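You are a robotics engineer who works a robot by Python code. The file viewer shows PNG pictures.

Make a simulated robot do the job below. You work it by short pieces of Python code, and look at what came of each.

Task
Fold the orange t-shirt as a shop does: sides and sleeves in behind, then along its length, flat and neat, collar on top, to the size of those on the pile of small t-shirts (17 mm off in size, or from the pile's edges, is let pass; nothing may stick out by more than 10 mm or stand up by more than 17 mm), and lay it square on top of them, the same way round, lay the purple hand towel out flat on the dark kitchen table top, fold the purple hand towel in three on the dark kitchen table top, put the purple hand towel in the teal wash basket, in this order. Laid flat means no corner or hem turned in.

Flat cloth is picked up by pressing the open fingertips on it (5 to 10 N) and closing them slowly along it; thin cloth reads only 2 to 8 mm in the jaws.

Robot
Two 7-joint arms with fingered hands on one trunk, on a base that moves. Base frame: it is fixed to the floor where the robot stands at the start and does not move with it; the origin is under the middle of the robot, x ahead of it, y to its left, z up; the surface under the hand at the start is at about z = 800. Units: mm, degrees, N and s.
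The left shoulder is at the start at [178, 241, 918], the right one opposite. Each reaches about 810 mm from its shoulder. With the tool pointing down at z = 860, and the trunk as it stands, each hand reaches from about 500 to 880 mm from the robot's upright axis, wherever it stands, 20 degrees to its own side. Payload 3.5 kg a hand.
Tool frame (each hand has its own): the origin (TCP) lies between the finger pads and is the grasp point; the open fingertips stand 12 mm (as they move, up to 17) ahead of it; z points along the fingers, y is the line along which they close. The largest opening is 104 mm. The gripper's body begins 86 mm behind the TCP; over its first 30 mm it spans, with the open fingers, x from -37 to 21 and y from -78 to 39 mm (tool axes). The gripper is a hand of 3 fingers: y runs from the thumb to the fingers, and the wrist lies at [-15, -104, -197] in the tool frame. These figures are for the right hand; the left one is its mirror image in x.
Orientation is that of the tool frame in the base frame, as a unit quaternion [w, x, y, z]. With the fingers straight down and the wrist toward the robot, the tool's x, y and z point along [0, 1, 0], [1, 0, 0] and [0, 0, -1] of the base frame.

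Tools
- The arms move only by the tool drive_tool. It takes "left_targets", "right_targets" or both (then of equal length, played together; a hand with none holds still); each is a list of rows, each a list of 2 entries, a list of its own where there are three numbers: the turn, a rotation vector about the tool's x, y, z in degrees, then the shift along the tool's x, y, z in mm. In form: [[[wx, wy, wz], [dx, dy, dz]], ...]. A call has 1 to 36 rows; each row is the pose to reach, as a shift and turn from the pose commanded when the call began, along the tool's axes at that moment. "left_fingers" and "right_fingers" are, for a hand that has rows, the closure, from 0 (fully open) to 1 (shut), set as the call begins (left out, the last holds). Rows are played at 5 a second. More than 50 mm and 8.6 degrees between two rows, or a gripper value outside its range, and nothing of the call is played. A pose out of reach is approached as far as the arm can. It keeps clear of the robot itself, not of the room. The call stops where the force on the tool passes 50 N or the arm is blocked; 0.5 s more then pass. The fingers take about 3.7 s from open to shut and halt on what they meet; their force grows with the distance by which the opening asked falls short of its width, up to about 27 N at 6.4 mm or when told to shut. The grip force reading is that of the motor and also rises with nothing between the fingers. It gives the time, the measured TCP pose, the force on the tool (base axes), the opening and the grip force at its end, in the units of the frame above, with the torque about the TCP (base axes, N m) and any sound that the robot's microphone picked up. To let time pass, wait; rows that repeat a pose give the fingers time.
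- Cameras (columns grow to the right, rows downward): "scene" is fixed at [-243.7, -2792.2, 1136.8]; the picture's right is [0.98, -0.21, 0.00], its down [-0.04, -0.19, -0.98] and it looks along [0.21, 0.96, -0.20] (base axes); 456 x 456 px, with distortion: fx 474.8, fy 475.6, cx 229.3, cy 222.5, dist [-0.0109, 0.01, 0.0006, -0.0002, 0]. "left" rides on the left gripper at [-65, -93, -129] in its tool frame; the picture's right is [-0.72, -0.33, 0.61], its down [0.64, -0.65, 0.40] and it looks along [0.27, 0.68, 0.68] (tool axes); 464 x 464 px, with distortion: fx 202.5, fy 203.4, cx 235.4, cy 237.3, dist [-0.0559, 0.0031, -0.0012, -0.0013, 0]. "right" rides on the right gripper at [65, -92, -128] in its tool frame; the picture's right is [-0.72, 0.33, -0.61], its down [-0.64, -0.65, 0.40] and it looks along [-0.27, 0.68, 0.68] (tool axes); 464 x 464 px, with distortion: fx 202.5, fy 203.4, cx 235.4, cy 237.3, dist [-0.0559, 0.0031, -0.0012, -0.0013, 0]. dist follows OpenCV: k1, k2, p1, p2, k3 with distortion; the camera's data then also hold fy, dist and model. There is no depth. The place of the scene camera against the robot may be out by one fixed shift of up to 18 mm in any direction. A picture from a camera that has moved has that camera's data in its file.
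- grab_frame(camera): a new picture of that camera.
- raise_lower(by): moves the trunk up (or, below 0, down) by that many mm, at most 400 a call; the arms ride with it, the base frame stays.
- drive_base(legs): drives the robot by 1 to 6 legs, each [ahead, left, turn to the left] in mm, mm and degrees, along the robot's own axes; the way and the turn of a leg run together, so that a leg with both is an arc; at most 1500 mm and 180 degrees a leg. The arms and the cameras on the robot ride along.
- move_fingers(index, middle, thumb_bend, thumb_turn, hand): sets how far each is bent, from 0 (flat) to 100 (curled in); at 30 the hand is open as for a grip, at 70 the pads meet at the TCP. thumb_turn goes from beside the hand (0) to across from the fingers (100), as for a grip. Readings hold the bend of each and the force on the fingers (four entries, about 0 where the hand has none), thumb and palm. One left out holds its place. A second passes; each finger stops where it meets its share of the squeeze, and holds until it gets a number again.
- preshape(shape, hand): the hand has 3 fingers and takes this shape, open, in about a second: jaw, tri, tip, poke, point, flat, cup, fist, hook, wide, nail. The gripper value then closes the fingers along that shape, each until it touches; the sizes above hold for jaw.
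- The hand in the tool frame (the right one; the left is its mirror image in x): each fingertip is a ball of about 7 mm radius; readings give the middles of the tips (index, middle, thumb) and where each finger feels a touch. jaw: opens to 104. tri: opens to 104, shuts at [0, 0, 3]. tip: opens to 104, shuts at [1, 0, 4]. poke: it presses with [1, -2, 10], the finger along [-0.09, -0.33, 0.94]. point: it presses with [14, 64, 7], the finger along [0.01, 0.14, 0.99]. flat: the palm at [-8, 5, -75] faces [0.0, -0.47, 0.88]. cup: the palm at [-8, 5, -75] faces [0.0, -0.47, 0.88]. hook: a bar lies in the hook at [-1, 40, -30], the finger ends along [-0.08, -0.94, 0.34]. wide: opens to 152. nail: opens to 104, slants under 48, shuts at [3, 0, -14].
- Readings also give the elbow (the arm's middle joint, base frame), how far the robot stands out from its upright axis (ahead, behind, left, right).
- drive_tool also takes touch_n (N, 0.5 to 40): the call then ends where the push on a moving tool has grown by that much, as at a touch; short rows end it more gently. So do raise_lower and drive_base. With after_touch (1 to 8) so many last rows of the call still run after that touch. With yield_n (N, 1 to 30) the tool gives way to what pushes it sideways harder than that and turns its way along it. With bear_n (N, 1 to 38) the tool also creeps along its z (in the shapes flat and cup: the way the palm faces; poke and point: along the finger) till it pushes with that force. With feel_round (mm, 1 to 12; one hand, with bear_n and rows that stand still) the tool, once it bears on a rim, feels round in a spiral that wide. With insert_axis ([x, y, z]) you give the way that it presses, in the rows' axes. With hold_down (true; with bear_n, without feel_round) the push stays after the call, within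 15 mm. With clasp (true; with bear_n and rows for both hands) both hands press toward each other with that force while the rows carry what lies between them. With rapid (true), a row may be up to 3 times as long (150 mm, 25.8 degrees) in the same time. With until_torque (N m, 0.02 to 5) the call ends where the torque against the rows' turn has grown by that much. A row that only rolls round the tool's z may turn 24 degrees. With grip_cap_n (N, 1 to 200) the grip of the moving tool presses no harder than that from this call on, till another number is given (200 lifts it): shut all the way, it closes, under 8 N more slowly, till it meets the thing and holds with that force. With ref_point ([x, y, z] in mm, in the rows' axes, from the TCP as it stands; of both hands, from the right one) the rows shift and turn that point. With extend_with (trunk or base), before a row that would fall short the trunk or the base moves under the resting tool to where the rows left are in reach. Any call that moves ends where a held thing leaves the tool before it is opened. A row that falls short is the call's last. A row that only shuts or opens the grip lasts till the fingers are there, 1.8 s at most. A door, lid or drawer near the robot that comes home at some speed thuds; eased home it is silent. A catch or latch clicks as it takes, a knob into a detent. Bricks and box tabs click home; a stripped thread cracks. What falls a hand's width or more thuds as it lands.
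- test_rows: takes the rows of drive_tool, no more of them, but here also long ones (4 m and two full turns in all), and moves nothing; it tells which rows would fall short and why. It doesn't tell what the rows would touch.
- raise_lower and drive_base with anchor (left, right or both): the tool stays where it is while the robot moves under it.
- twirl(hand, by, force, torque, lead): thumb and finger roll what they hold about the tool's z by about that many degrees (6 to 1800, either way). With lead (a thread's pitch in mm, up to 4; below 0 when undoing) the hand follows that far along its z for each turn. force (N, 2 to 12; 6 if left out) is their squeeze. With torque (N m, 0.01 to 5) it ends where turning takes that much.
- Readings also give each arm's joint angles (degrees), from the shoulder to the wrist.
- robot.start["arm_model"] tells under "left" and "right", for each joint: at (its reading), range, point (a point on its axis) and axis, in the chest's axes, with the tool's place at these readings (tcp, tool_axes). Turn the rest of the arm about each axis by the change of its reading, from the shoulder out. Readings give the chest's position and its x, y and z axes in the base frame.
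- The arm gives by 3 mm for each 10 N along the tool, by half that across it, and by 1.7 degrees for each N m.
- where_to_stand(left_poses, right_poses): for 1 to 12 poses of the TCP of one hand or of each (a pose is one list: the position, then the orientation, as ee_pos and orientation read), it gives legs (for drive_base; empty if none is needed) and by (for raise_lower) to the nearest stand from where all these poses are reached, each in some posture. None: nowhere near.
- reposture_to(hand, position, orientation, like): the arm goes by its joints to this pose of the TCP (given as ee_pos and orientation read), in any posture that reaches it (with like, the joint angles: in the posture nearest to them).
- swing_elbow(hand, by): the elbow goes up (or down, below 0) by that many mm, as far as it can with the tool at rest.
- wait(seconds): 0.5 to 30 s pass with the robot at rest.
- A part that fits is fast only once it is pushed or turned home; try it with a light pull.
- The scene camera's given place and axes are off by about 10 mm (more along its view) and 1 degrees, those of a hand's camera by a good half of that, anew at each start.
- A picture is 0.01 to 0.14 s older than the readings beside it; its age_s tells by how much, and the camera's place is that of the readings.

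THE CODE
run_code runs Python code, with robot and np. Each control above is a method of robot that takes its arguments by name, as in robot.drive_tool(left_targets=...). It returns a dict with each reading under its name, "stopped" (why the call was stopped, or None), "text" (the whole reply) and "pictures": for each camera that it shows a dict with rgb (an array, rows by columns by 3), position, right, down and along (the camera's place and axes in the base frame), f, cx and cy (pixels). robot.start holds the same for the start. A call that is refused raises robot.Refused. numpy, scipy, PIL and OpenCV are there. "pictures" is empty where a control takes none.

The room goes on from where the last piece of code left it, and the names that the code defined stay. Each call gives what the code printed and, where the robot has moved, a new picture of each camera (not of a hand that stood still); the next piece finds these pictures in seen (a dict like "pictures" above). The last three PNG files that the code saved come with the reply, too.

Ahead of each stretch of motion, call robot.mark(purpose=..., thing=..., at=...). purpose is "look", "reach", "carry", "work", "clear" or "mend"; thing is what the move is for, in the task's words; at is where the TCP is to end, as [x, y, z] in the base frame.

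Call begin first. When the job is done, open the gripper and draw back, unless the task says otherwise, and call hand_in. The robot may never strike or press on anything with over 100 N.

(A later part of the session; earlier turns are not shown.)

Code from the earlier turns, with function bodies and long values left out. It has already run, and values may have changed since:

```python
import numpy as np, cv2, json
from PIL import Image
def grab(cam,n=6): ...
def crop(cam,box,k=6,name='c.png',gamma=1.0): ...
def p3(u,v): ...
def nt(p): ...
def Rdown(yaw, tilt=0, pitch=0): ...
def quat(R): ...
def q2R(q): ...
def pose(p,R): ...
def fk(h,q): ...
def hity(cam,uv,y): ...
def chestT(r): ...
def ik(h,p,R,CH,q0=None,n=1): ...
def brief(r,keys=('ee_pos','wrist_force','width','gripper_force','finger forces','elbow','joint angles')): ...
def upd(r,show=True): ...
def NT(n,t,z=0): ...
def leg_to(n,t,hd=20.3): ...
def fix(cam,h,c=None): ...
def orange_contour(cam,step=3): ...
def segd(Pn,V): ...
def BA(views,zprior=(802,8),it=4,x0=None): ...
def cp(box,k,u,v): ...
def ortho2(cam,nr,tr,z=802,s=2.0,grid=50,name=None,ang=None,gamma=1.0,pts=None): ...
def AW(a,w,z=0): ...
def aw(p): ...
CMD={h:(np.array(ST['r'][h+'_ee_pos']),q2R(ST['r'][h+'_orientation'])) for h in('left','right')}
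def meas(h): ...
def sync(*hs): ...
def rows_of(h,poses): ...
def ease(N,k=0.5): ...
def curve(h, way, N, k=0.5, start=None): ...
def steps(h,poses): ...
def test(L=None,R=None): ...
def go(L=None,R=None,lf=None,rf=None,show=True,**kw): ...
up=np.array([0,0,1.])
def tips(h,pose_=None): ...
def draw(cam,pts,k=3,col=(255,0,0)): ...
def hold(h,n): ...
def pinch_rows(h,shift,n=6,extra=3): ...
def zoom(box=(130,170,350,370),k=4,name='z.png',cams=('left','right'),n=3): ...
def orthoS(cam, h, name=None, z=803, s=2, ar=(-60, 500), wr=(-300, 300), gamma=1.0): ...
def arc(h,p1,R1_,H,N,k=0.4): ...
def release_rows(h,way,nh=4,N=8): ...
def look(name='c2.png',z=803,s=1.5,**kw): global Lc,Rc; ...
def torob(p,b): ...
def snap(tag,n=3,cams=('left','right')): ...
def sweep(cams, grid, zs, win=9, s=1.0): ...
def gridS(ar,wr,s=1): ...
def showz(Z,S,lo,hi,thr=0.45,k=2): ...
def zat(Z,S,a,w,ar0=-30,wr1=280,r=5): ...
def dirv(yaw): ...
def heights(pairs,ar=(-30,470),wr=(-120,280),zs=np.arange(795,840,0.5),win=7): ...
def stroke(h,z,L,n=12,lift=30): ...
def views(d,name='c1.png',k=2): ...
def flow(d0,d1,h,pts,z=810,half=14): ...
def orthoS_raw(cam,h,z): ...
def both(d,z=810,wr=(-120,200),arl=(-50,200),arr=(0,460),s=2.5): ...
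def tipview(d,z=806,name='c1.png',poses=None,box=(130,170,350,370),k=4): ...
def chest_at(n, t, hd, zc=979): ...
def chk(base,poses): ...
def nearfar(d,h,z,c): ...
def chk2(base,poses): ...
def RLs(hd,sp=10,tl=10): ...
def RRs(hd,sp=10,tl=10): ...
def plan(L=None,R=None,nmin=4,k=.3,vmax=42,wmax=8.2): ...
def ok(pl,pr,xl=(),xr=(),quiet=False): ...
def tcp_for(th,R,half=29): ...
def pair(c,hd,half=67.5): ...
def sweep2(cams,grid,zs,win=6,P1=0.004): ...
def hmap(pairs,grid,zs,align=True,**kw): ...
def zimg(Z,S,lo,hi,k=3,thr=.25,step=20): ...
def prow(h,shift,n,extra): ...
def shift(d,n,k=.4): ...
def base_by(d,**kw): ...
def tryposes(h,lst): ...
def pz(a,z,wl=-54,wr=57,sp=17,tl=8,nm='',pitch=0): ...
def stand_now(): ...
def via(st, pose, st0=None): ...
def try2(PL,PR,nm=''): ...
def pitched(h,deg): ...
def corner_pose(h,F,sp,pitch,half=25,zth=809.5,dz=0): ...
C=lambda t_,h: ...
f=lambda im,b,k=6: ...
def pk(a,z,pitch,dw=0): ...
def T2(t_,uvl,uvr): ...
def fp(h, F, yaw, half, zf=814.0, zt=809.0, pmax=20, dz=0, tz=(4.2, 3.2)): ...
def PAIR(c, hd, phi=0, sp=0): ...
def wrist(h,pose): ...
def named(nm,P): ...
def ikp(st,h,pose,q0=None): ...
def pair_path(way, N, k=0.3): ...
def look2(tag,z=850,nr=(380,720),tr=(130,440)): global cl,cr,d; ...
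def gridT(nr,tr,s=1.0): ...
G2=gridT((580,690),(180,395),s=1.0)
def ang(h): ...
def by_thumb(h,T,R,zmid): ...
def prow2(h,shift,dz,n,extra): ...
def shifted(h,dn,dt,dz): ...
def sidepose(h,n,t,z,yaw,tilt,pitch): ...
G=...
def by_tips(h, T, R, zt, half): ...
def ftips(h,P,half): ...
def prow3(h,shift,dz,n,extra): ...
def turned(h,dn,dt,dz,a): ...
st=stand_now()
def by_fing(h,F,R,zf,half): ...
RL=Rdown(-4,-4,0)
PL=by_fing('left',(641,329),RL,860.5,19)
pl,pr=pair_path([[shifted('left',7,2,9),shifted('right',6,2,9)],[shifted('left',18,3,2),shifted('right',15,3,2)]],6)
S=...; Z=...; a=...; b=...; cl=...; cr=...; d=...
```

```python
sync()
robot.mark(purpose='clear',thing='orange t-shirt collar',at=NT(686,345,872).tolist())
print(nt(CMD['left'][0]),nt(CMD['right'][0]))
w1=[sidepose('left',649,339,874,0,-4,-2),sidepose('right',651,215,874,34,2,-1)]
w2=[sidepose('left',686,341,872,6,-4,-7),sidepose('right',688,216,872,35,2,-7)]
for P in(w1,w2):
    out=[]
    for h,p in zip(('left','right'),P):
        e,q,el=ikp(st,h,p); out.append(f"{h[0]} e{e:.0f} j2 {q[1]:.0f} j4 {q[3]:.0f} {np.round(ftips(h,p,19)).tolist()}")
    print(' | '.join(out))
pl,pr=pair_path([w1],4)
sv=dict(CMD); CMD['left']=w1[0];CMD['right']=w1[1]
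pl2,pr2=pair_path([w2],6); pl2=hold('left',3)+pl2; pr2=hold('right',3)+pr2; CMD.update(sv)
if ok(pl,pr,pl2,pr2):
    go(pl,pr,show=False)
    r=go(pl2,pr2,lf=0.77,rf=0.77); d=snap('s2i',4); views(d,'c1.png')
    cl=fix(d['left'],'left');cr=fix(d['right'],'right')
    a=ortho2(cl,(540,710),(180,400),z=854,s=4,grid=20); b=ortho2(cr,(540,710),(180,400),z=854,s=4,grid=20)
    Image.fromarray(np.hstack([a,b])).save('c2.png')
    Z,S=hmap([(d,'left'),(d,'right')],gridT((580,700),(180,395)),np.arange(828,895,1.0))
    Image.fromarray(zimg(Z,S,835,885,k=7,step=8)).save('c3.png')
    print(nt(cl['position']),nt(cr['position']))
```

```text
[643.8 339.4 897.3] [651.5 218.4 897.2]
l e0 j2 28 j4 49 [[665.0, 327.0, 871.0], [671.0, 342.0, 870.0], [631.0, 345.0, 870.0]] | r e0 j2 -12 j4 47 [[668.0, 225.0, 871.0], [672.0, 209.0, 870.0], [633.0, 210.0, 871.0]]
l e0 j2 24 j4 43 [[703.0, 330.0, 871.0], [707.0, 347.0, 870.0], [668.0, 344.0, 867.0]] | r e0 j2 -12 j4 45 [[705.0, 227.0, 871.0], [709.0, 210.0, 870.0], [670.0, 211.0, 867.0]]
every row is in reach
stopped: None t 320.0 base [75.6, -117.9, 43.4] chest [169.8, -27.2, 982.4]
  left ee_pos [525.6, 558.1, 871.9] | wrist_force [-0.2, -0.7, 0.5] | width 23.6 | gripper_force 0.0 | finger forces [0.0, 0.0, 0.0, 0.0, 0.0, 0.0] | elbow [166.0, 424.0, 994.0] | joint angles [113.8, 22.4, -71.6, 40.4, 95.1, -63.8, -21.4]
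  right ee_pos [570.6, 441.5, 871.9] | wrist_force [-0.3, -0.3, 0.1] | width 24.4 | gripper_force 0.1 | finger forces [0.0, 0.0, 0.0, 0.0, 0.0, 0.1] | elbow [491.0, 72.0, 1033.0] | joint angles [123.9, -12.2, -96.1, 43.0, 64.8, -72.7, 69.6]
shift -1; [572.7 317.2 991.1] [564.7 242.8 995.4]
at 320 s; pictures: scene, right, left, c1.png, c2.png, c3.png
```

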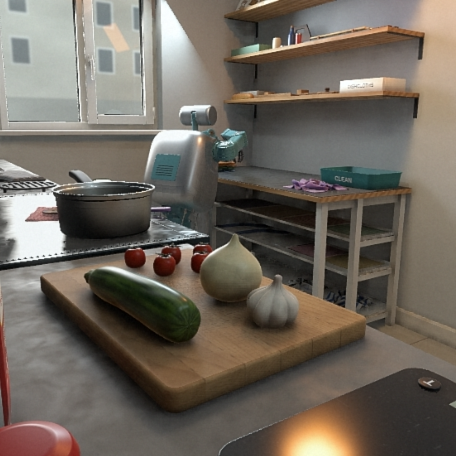

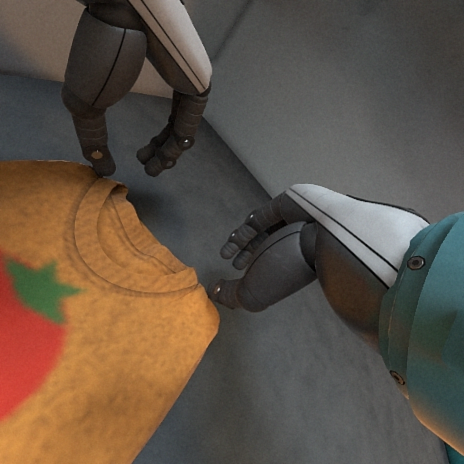

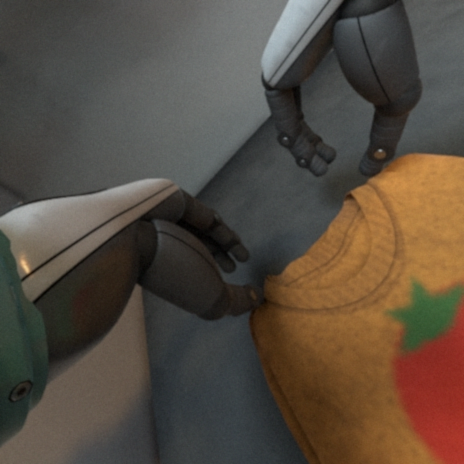

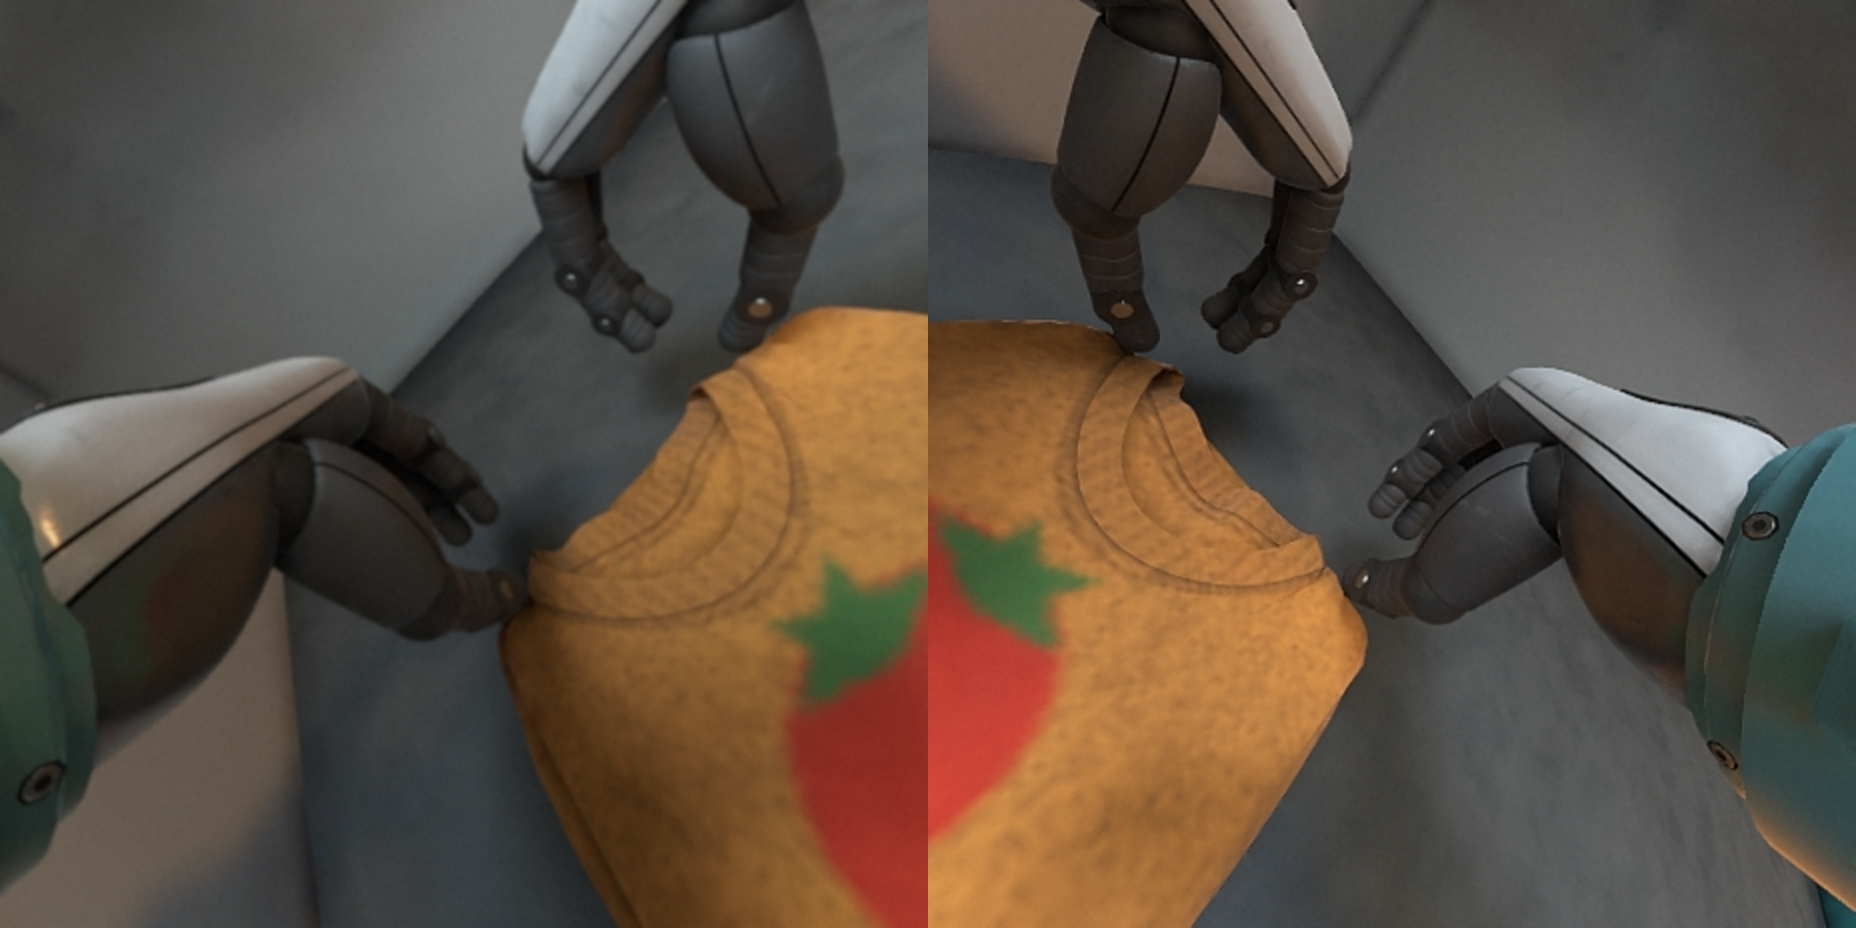

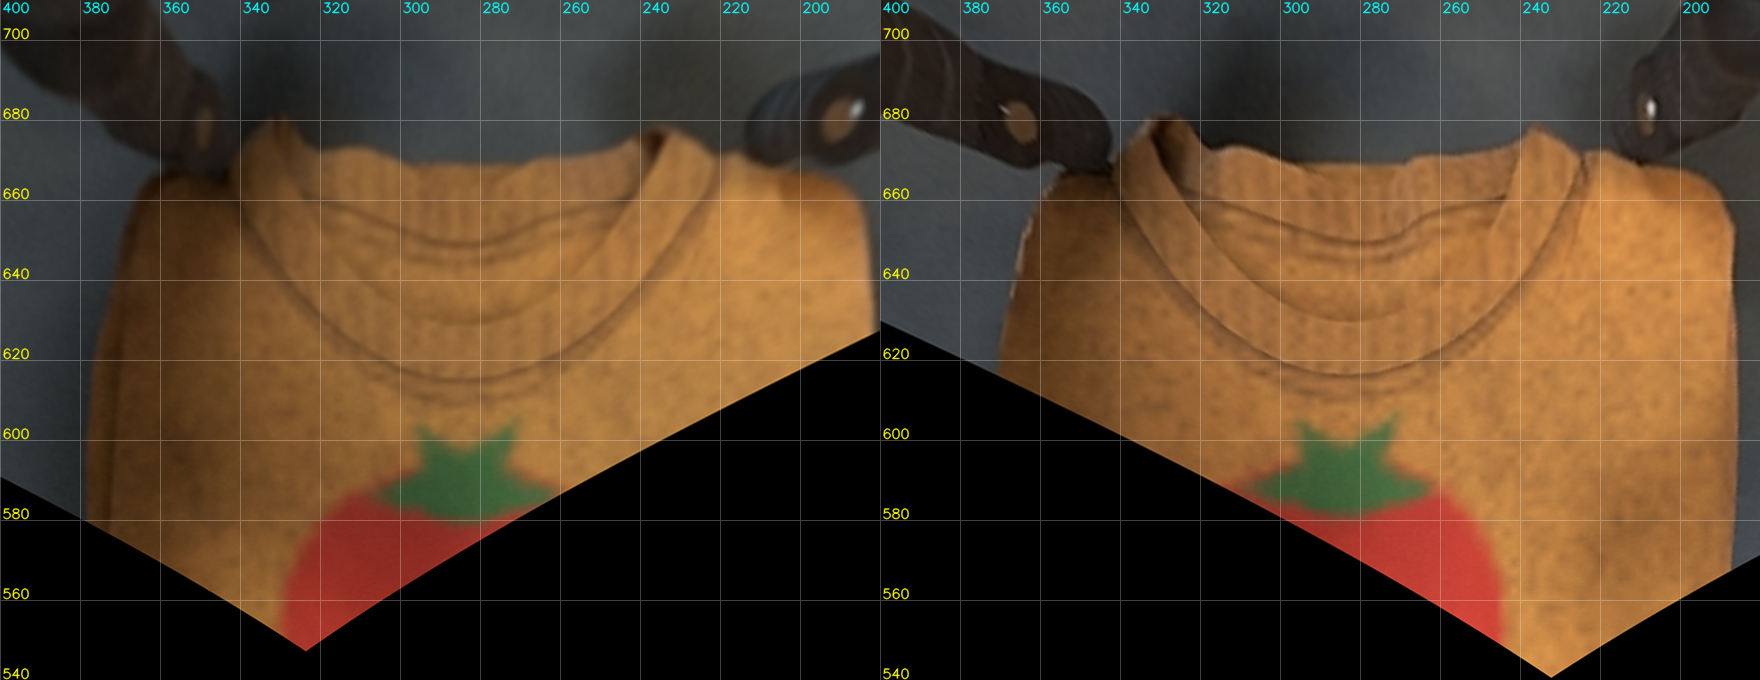

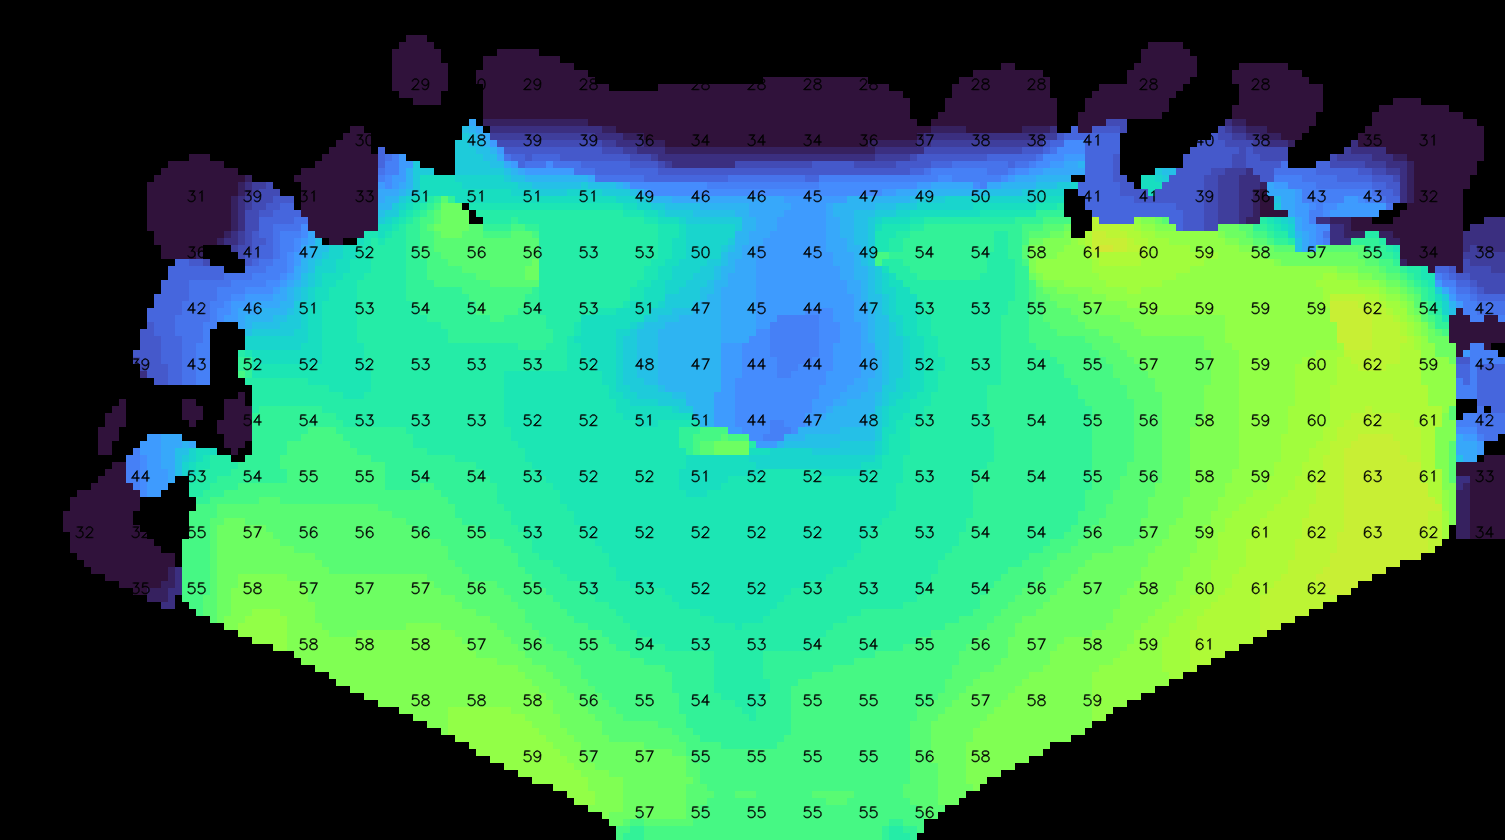

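```python
robot.mark(purpose='clear',thing='orange t-shirt',at=NT(535,358,950).tolist())
way=[[shifted('left',0,0,22),shifted('right',0,0,22)],
     [sidepose('left',630,352,925,6,-4,0),sidepose('right',632,214,925,37,3,0)],
     [sidepose('left',535,366,950,4,-4,10),sidepose('right',538,202,950,38,3,10)]]
pl,pr=pair_path(way,8)
if ok(pl,pr): 
    r=go(pl,pr); look2('s2j',z=855)
    print(nt(cl['position']),nt(cr['position']))
    Z,S=hmap([(d,'left'),(d,'right')],G,np.arange(815,895,1.5))
    Image.fromarray(zimg(Z,S,825,890,k=4,step=15)).save('c3.png')
```

```text
every row is in reach
stopped: None t 322.0 base [75.6, -117.9, 43.4] chest [170.6, -26.7, 980.4]
  left ee_pos [375.5, 528.9, 950.3] | wrist_force [0.0, 0.5, -1.5] | width 23.6 | gripper_force 0.0 | finger forces [0.0, 0.0, 0.1, 0.1, 0.0, 0.0] | elbow [75.0, 451.0, 1040.0] | joint angles [125.9, 39.8, -75.4, 64.5, 99.0, -90.4, -10.6]
  right ee_pos [435.0, 375.8, 950.8] | wrist_force [0.8, 0.3, -0.2] | width 24.4 | gripper_force 0.1 | finger forces [0.0, 0.1, 0.1, 0.0, 0.0, 0.0] | elbow [484.0, 56.0, 1091.0] | joint angles [135.3, -10.9, -84.6, 56.8, 83.6, -92.8, 73.9]
[ 458.4  336.8 1094.6] [ 453.2  230.3 1103.2]
shift -1;
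at 322 s; pictures: scene, right, left, c1.png, c2.png, c3.png
```

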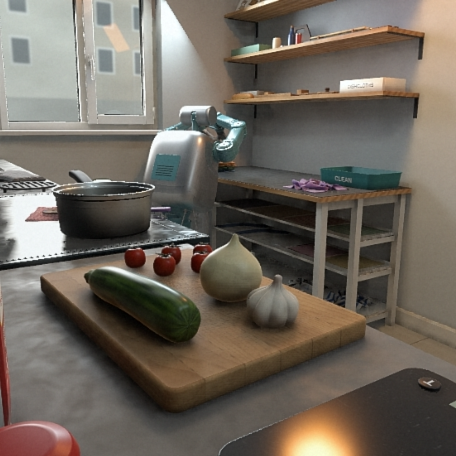

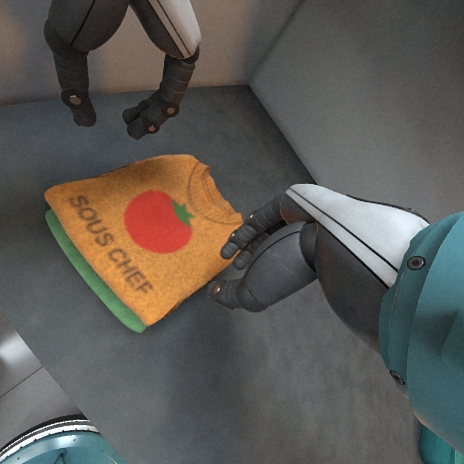

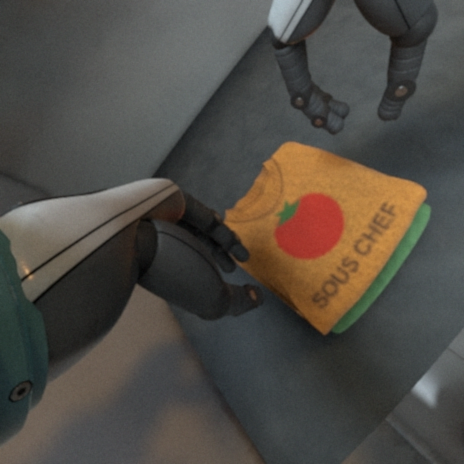

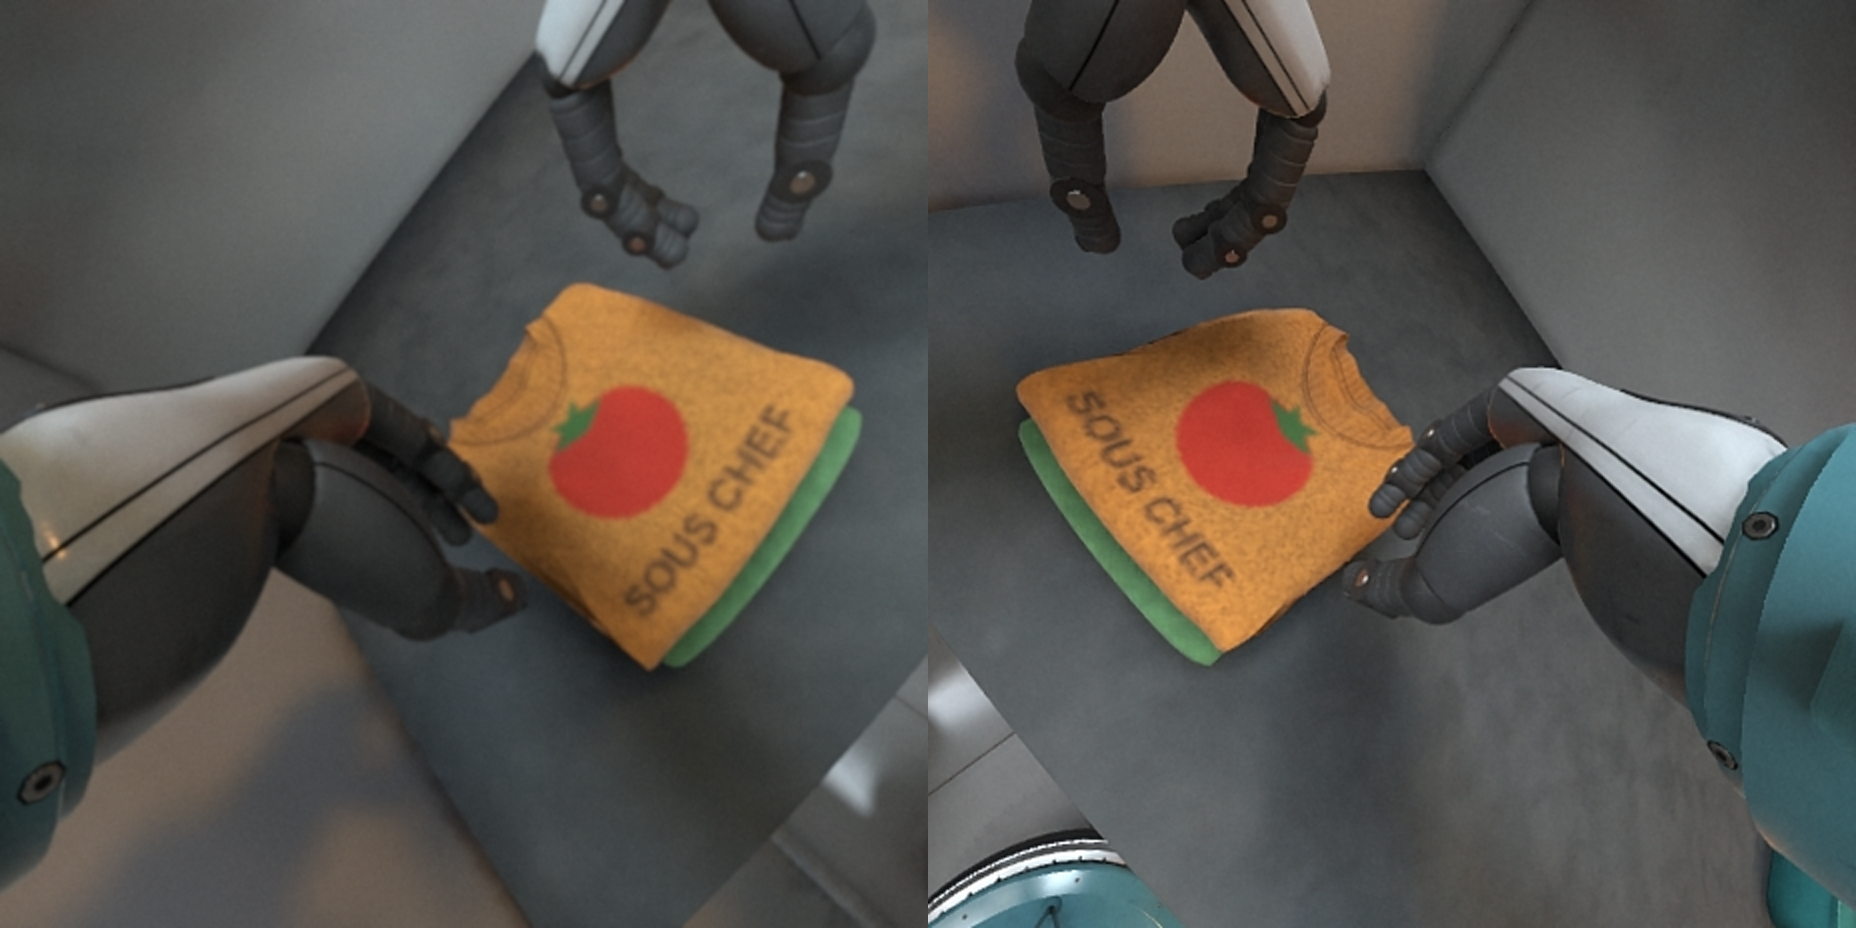

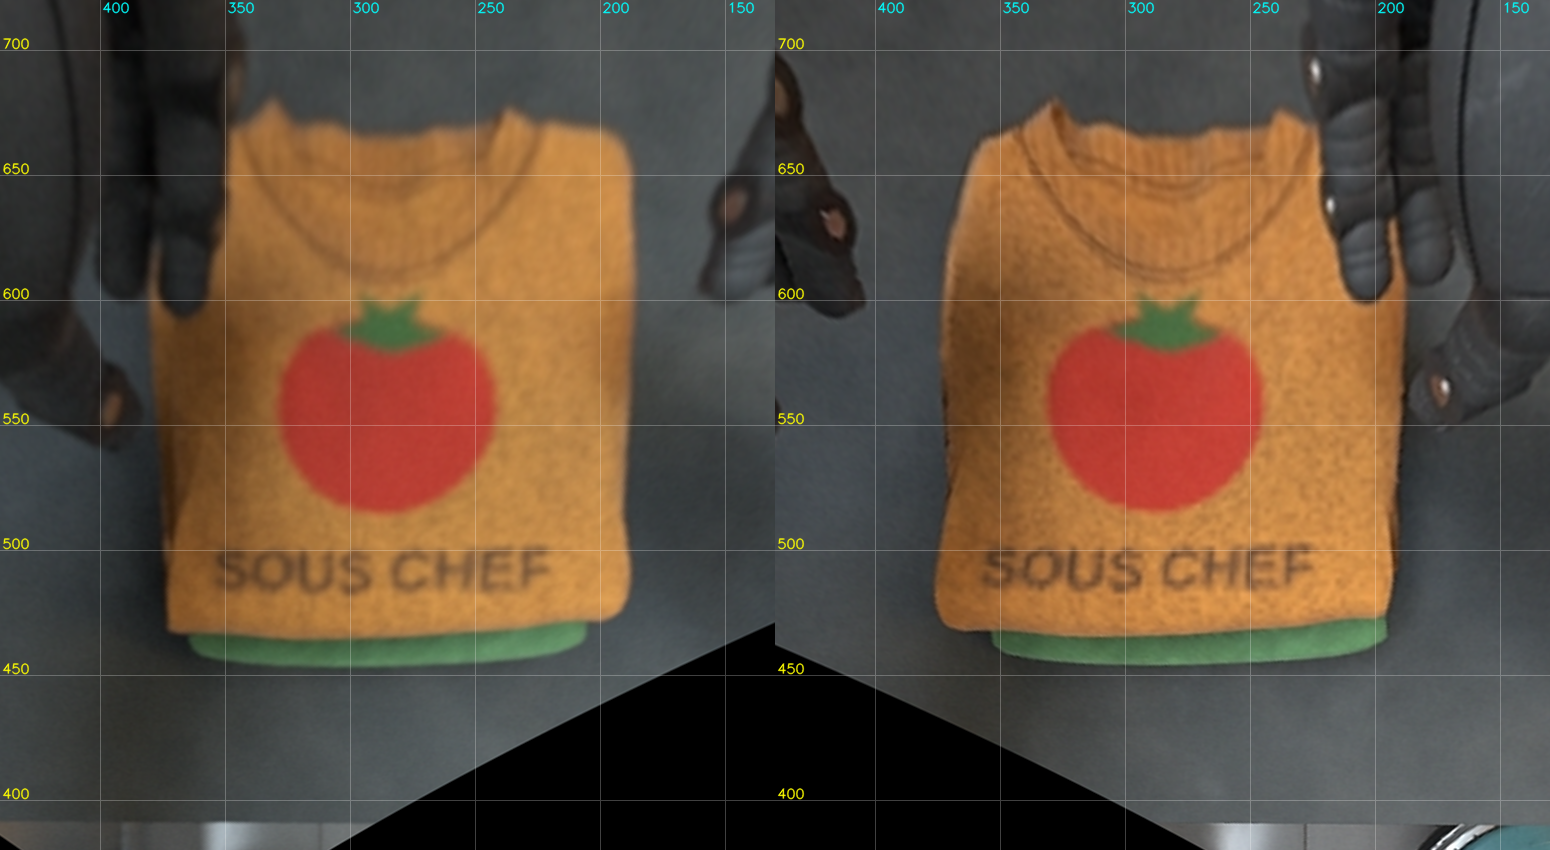

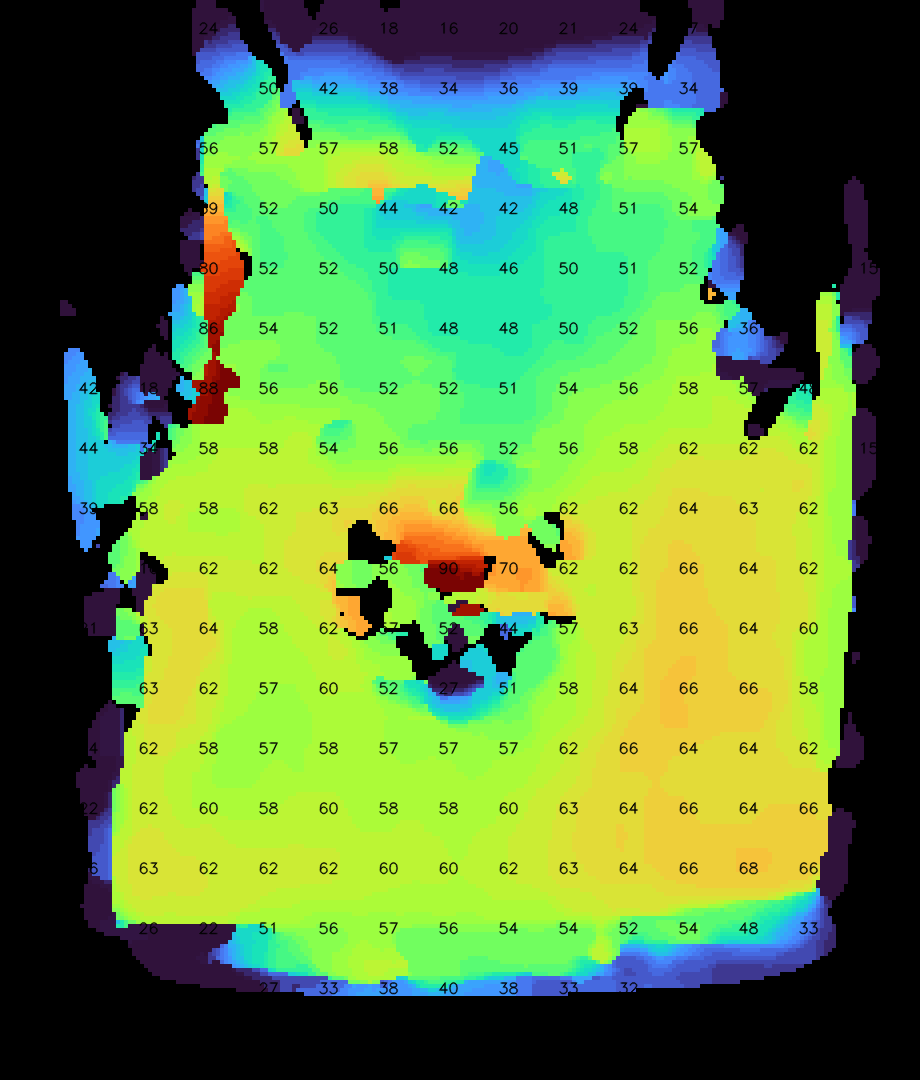

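```python
RL=Rdown(10,-2,0); RR=Rdown(34,2,0)
PL=by_tips('left',(481,352),RL,862,31); PR=by_tips('right',(486,213),RR,862,31)
print(np.round(ftips('left',PL,31)).tolist(),np.round(ftips('right',PR,31)).tolist(),[np.round(ikp(st,h,p)[2]) for h,p in(('left',PL),('right',PR))],[np.round(ikp(st,h,p)[1]) for h,p in(('left',PL),('right',PR))])
robot.mark(purpose='work',thing='orange t-shirt',at=PL[0].tolist())
pl,pr=pair_path([[(PL[0]+up*28,RL),(PR[0]+up*28,RR)],[PL,PR]],7)
if ok(pl,pr):
    r=go(pl,pr,lf=0.54,rf=0.54)
    r=go(hold('left',6),hold('right',6),bear_n=6)
    d=snap('pat1',3); views(d)
    print(np.round(nt(tips('left')),1),np.round(nt(tips('right')),1))
```

```text
[[541.0, 336.0, 861.0], [544.0, 352.0, 861.0], [481.0, 352.0, 862.0]] [[545.0, 234.0, 861.0], [549.0, 218.0, 861.0], [486.0, 213.0, 862.0]] [array([148., 439., 985.]), array([ 477.,  -99., 1059.])] [array([114.,  58., -76.,  98.,  91., -69.,   8.]), array([130., -14., -93.,  71.,  72., -89.,  95.])]
every row is in reach
stopped: None t 323.9 base [75.6, -117.9, 43.4] chest [170.0, -27.0, 981.2]
  left ee_pos [359.3, 503.2, 865.8] | wrist_force [0.5, 0.3, 1.7] | width 45.6 | gripper_force 0.0 | finger forces [0.0, 0.0, 0.0, 0.1, 0.1, 0.0] | elbow [-12.0, 462.0, 988.0] | joint angles [114.1, 57.7, -76.4, 97.1, 90.6, -68.5, 7.0]
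  right ee_pos [407.5, 386.3, 865.8] | wrist_force [0.5, 0.2, 1.8] | width 46.0 | gripper_force 0.1 | finger forces [0.0, 0.0, 0.0, 0.1, 0.0, 0.0] | elbow [480.0, 71.0, 1059.0] | joint angles [129.4, -13.6, -93.2, 70.8, 71.4, -89.2, 94.3]
stopped: None t 325.3 base [75.6, -117.9, 43.4] chest [169.9, -27.3, 981.2]
  left ee_pos [359.5, 502.9, 862.7] | wrist_force [-0.5, 0.5, 5.1] | width 48.4 | gripper_force 0.1 | finger forces [0.0, 0.0, 0.0, 0.0, 0.0, 0.0] | elbow [-13.0, 462.0, 986.0] | joint angles [113.6, 57.8, -76.4, 97.4, 90.3, -67.9, 7.2]
  right ee_pos [407.4, 385.7, 863.5] | wrist_force [0.6, 1.1, 5.0] | width 48.0 | gripper_force 0.0 | finger forces [0.0, 0.0, 0.1, 0.0, 0.0, 0.0] | elbow [481.0, 71.0, 1057.0] | joint angles [129.1, -13.4, -93.3, 71.3, 71.1, -89.1, 94.7]
[[541.8 336.  859. ]
 [544.6 351.6 858.6]
 [480.4 352.8 860.4]] [[545.1 233.5 860.6]
 [549.1 216.9 859.1]
 [484.1 213.3 860. ]]
at 325 s; pictures: scene, right, left, c1.png
```

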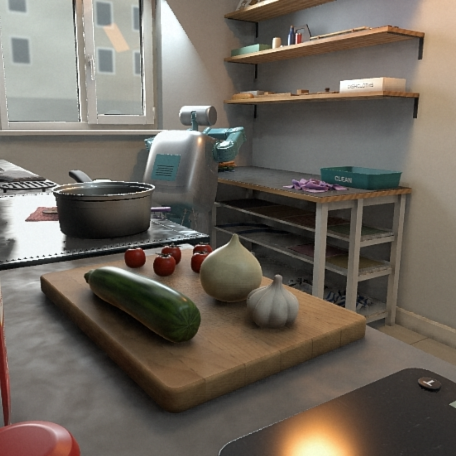

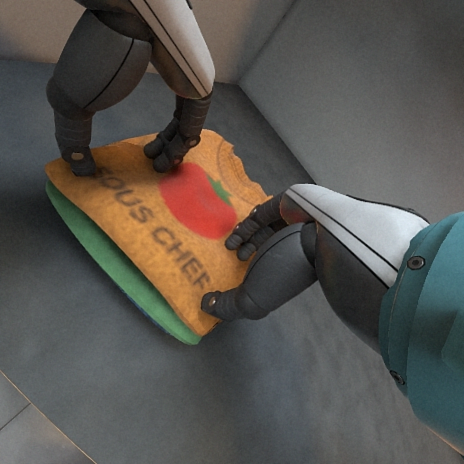

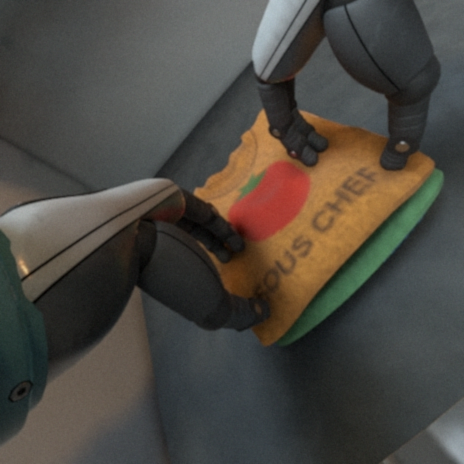

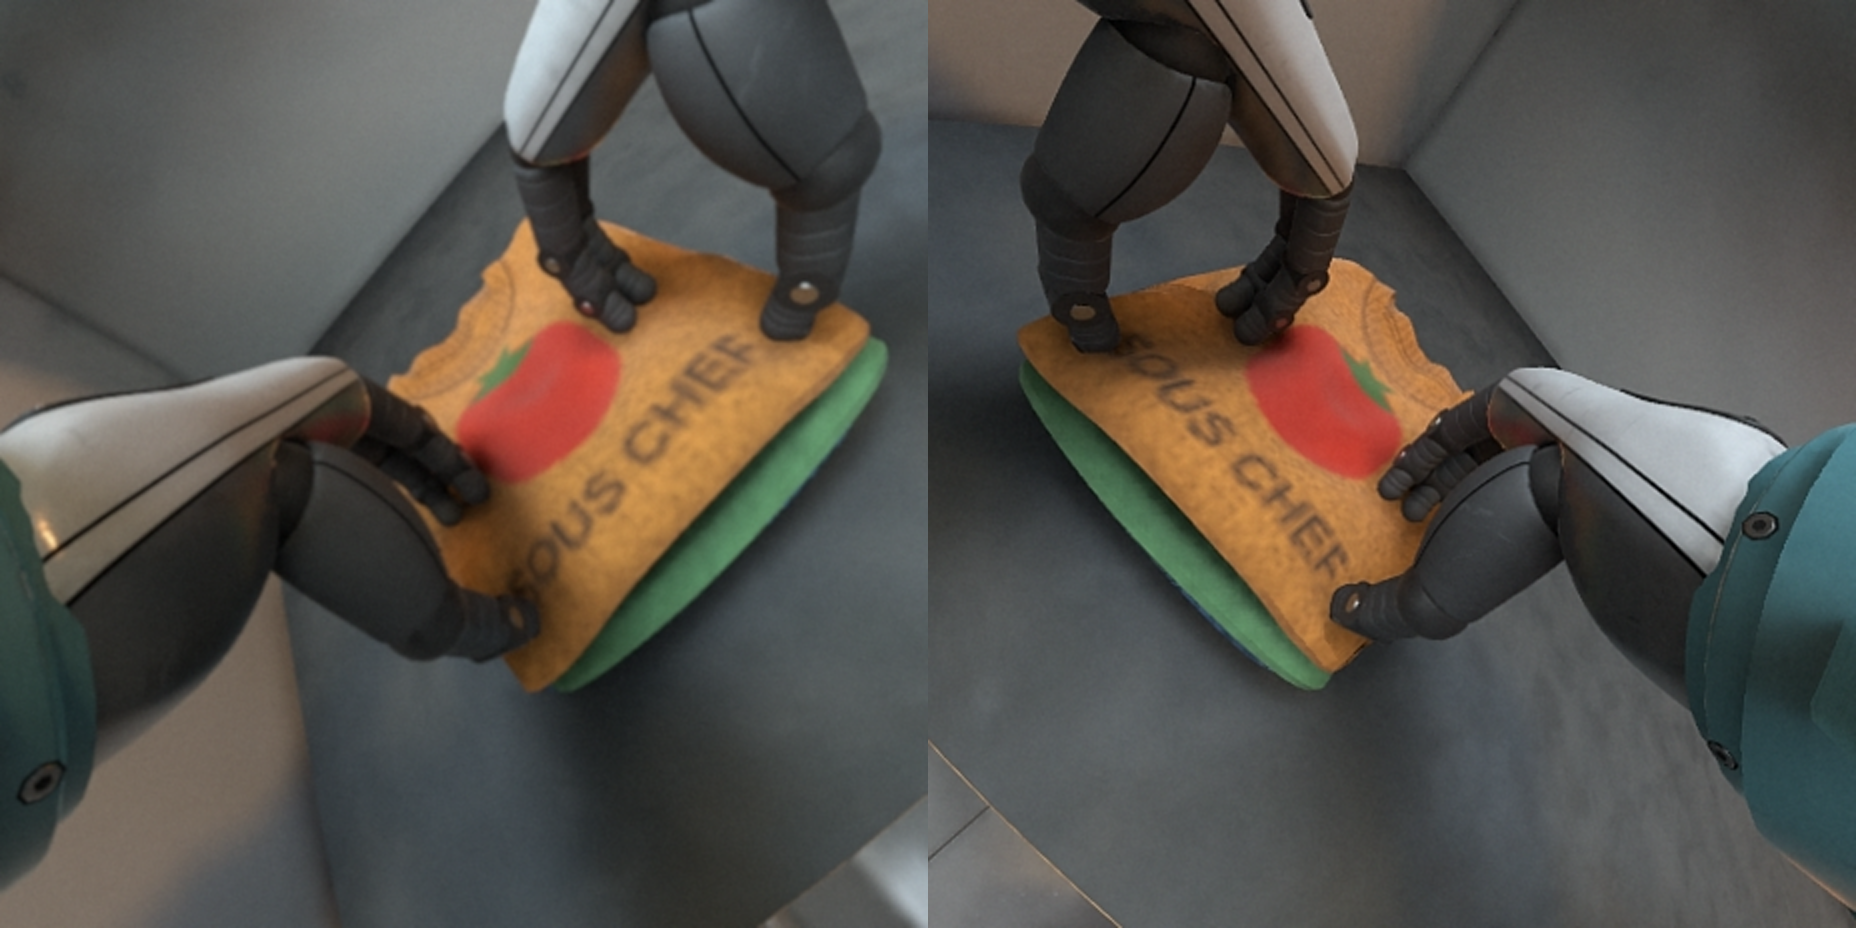

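```python
robot.mark(purpose='clear',thing='orange t-shirt',at=NT(530,366,950).tolist())
way=[[shifted('left',0,0,30),shifted('right',0,0,30)],
     [sidepose('left',530,366,950,6,-4,8),sidepose('right',534,202,950,36,3,8)]]
pl,pr=pair_path(way,5)
if ok(pl,pr): 
    r=go(pl,pr); sync(); look2('pat2',z=855)
    print(nt(cl['position']),nt(cr['position']))
    Z,S=hmap([(d,'left'),(d,'right')],G,np.arange(815,895,1.5))
    Image.fromarray(zimg(Z,S,825,890,k=4,step=15)).save('c3.png')
```

```text
every row is in reach
stopped: None t 327.0 base [75.5, -117.9, 43.4] chest [170.0, -26.7, 981.3]
  left ee_pos [369.9, 528.2, 947.7] | wrist_force [-0.5, -0.1, -0.4] | width 48.4 | gripper_force 0.1 | finger forces [0.0, 0.1, 0.0, 0.0, 0.0, 0.0] | elbow [59.0, 455.0, 1033.0] | joint angles [124.1, 43.1, -73.6, 69.7, 98.1, -88.2, -6.5]
  right ee_pos [431.2, 375.6, 947.5] | wrist_force [0.3, -0.7, -0.1] | width 48.0 | gripper_force 0.0 | finger forces [0.0, 0.0, 0.0, 0.0, 0.1, 0.0] | elbow [483.0, 55.0, 1093.0] | joint angles [135.7, -10.9, -86.0, 59.3, 83.0, -92.6, 78.1]
[ 449.3  337.  1089.7] [ 446.2  233.6 1097.6]
shift 0;
at 327 s; pictures: scene, right, left, c1.png, c2.png, c3.png
```

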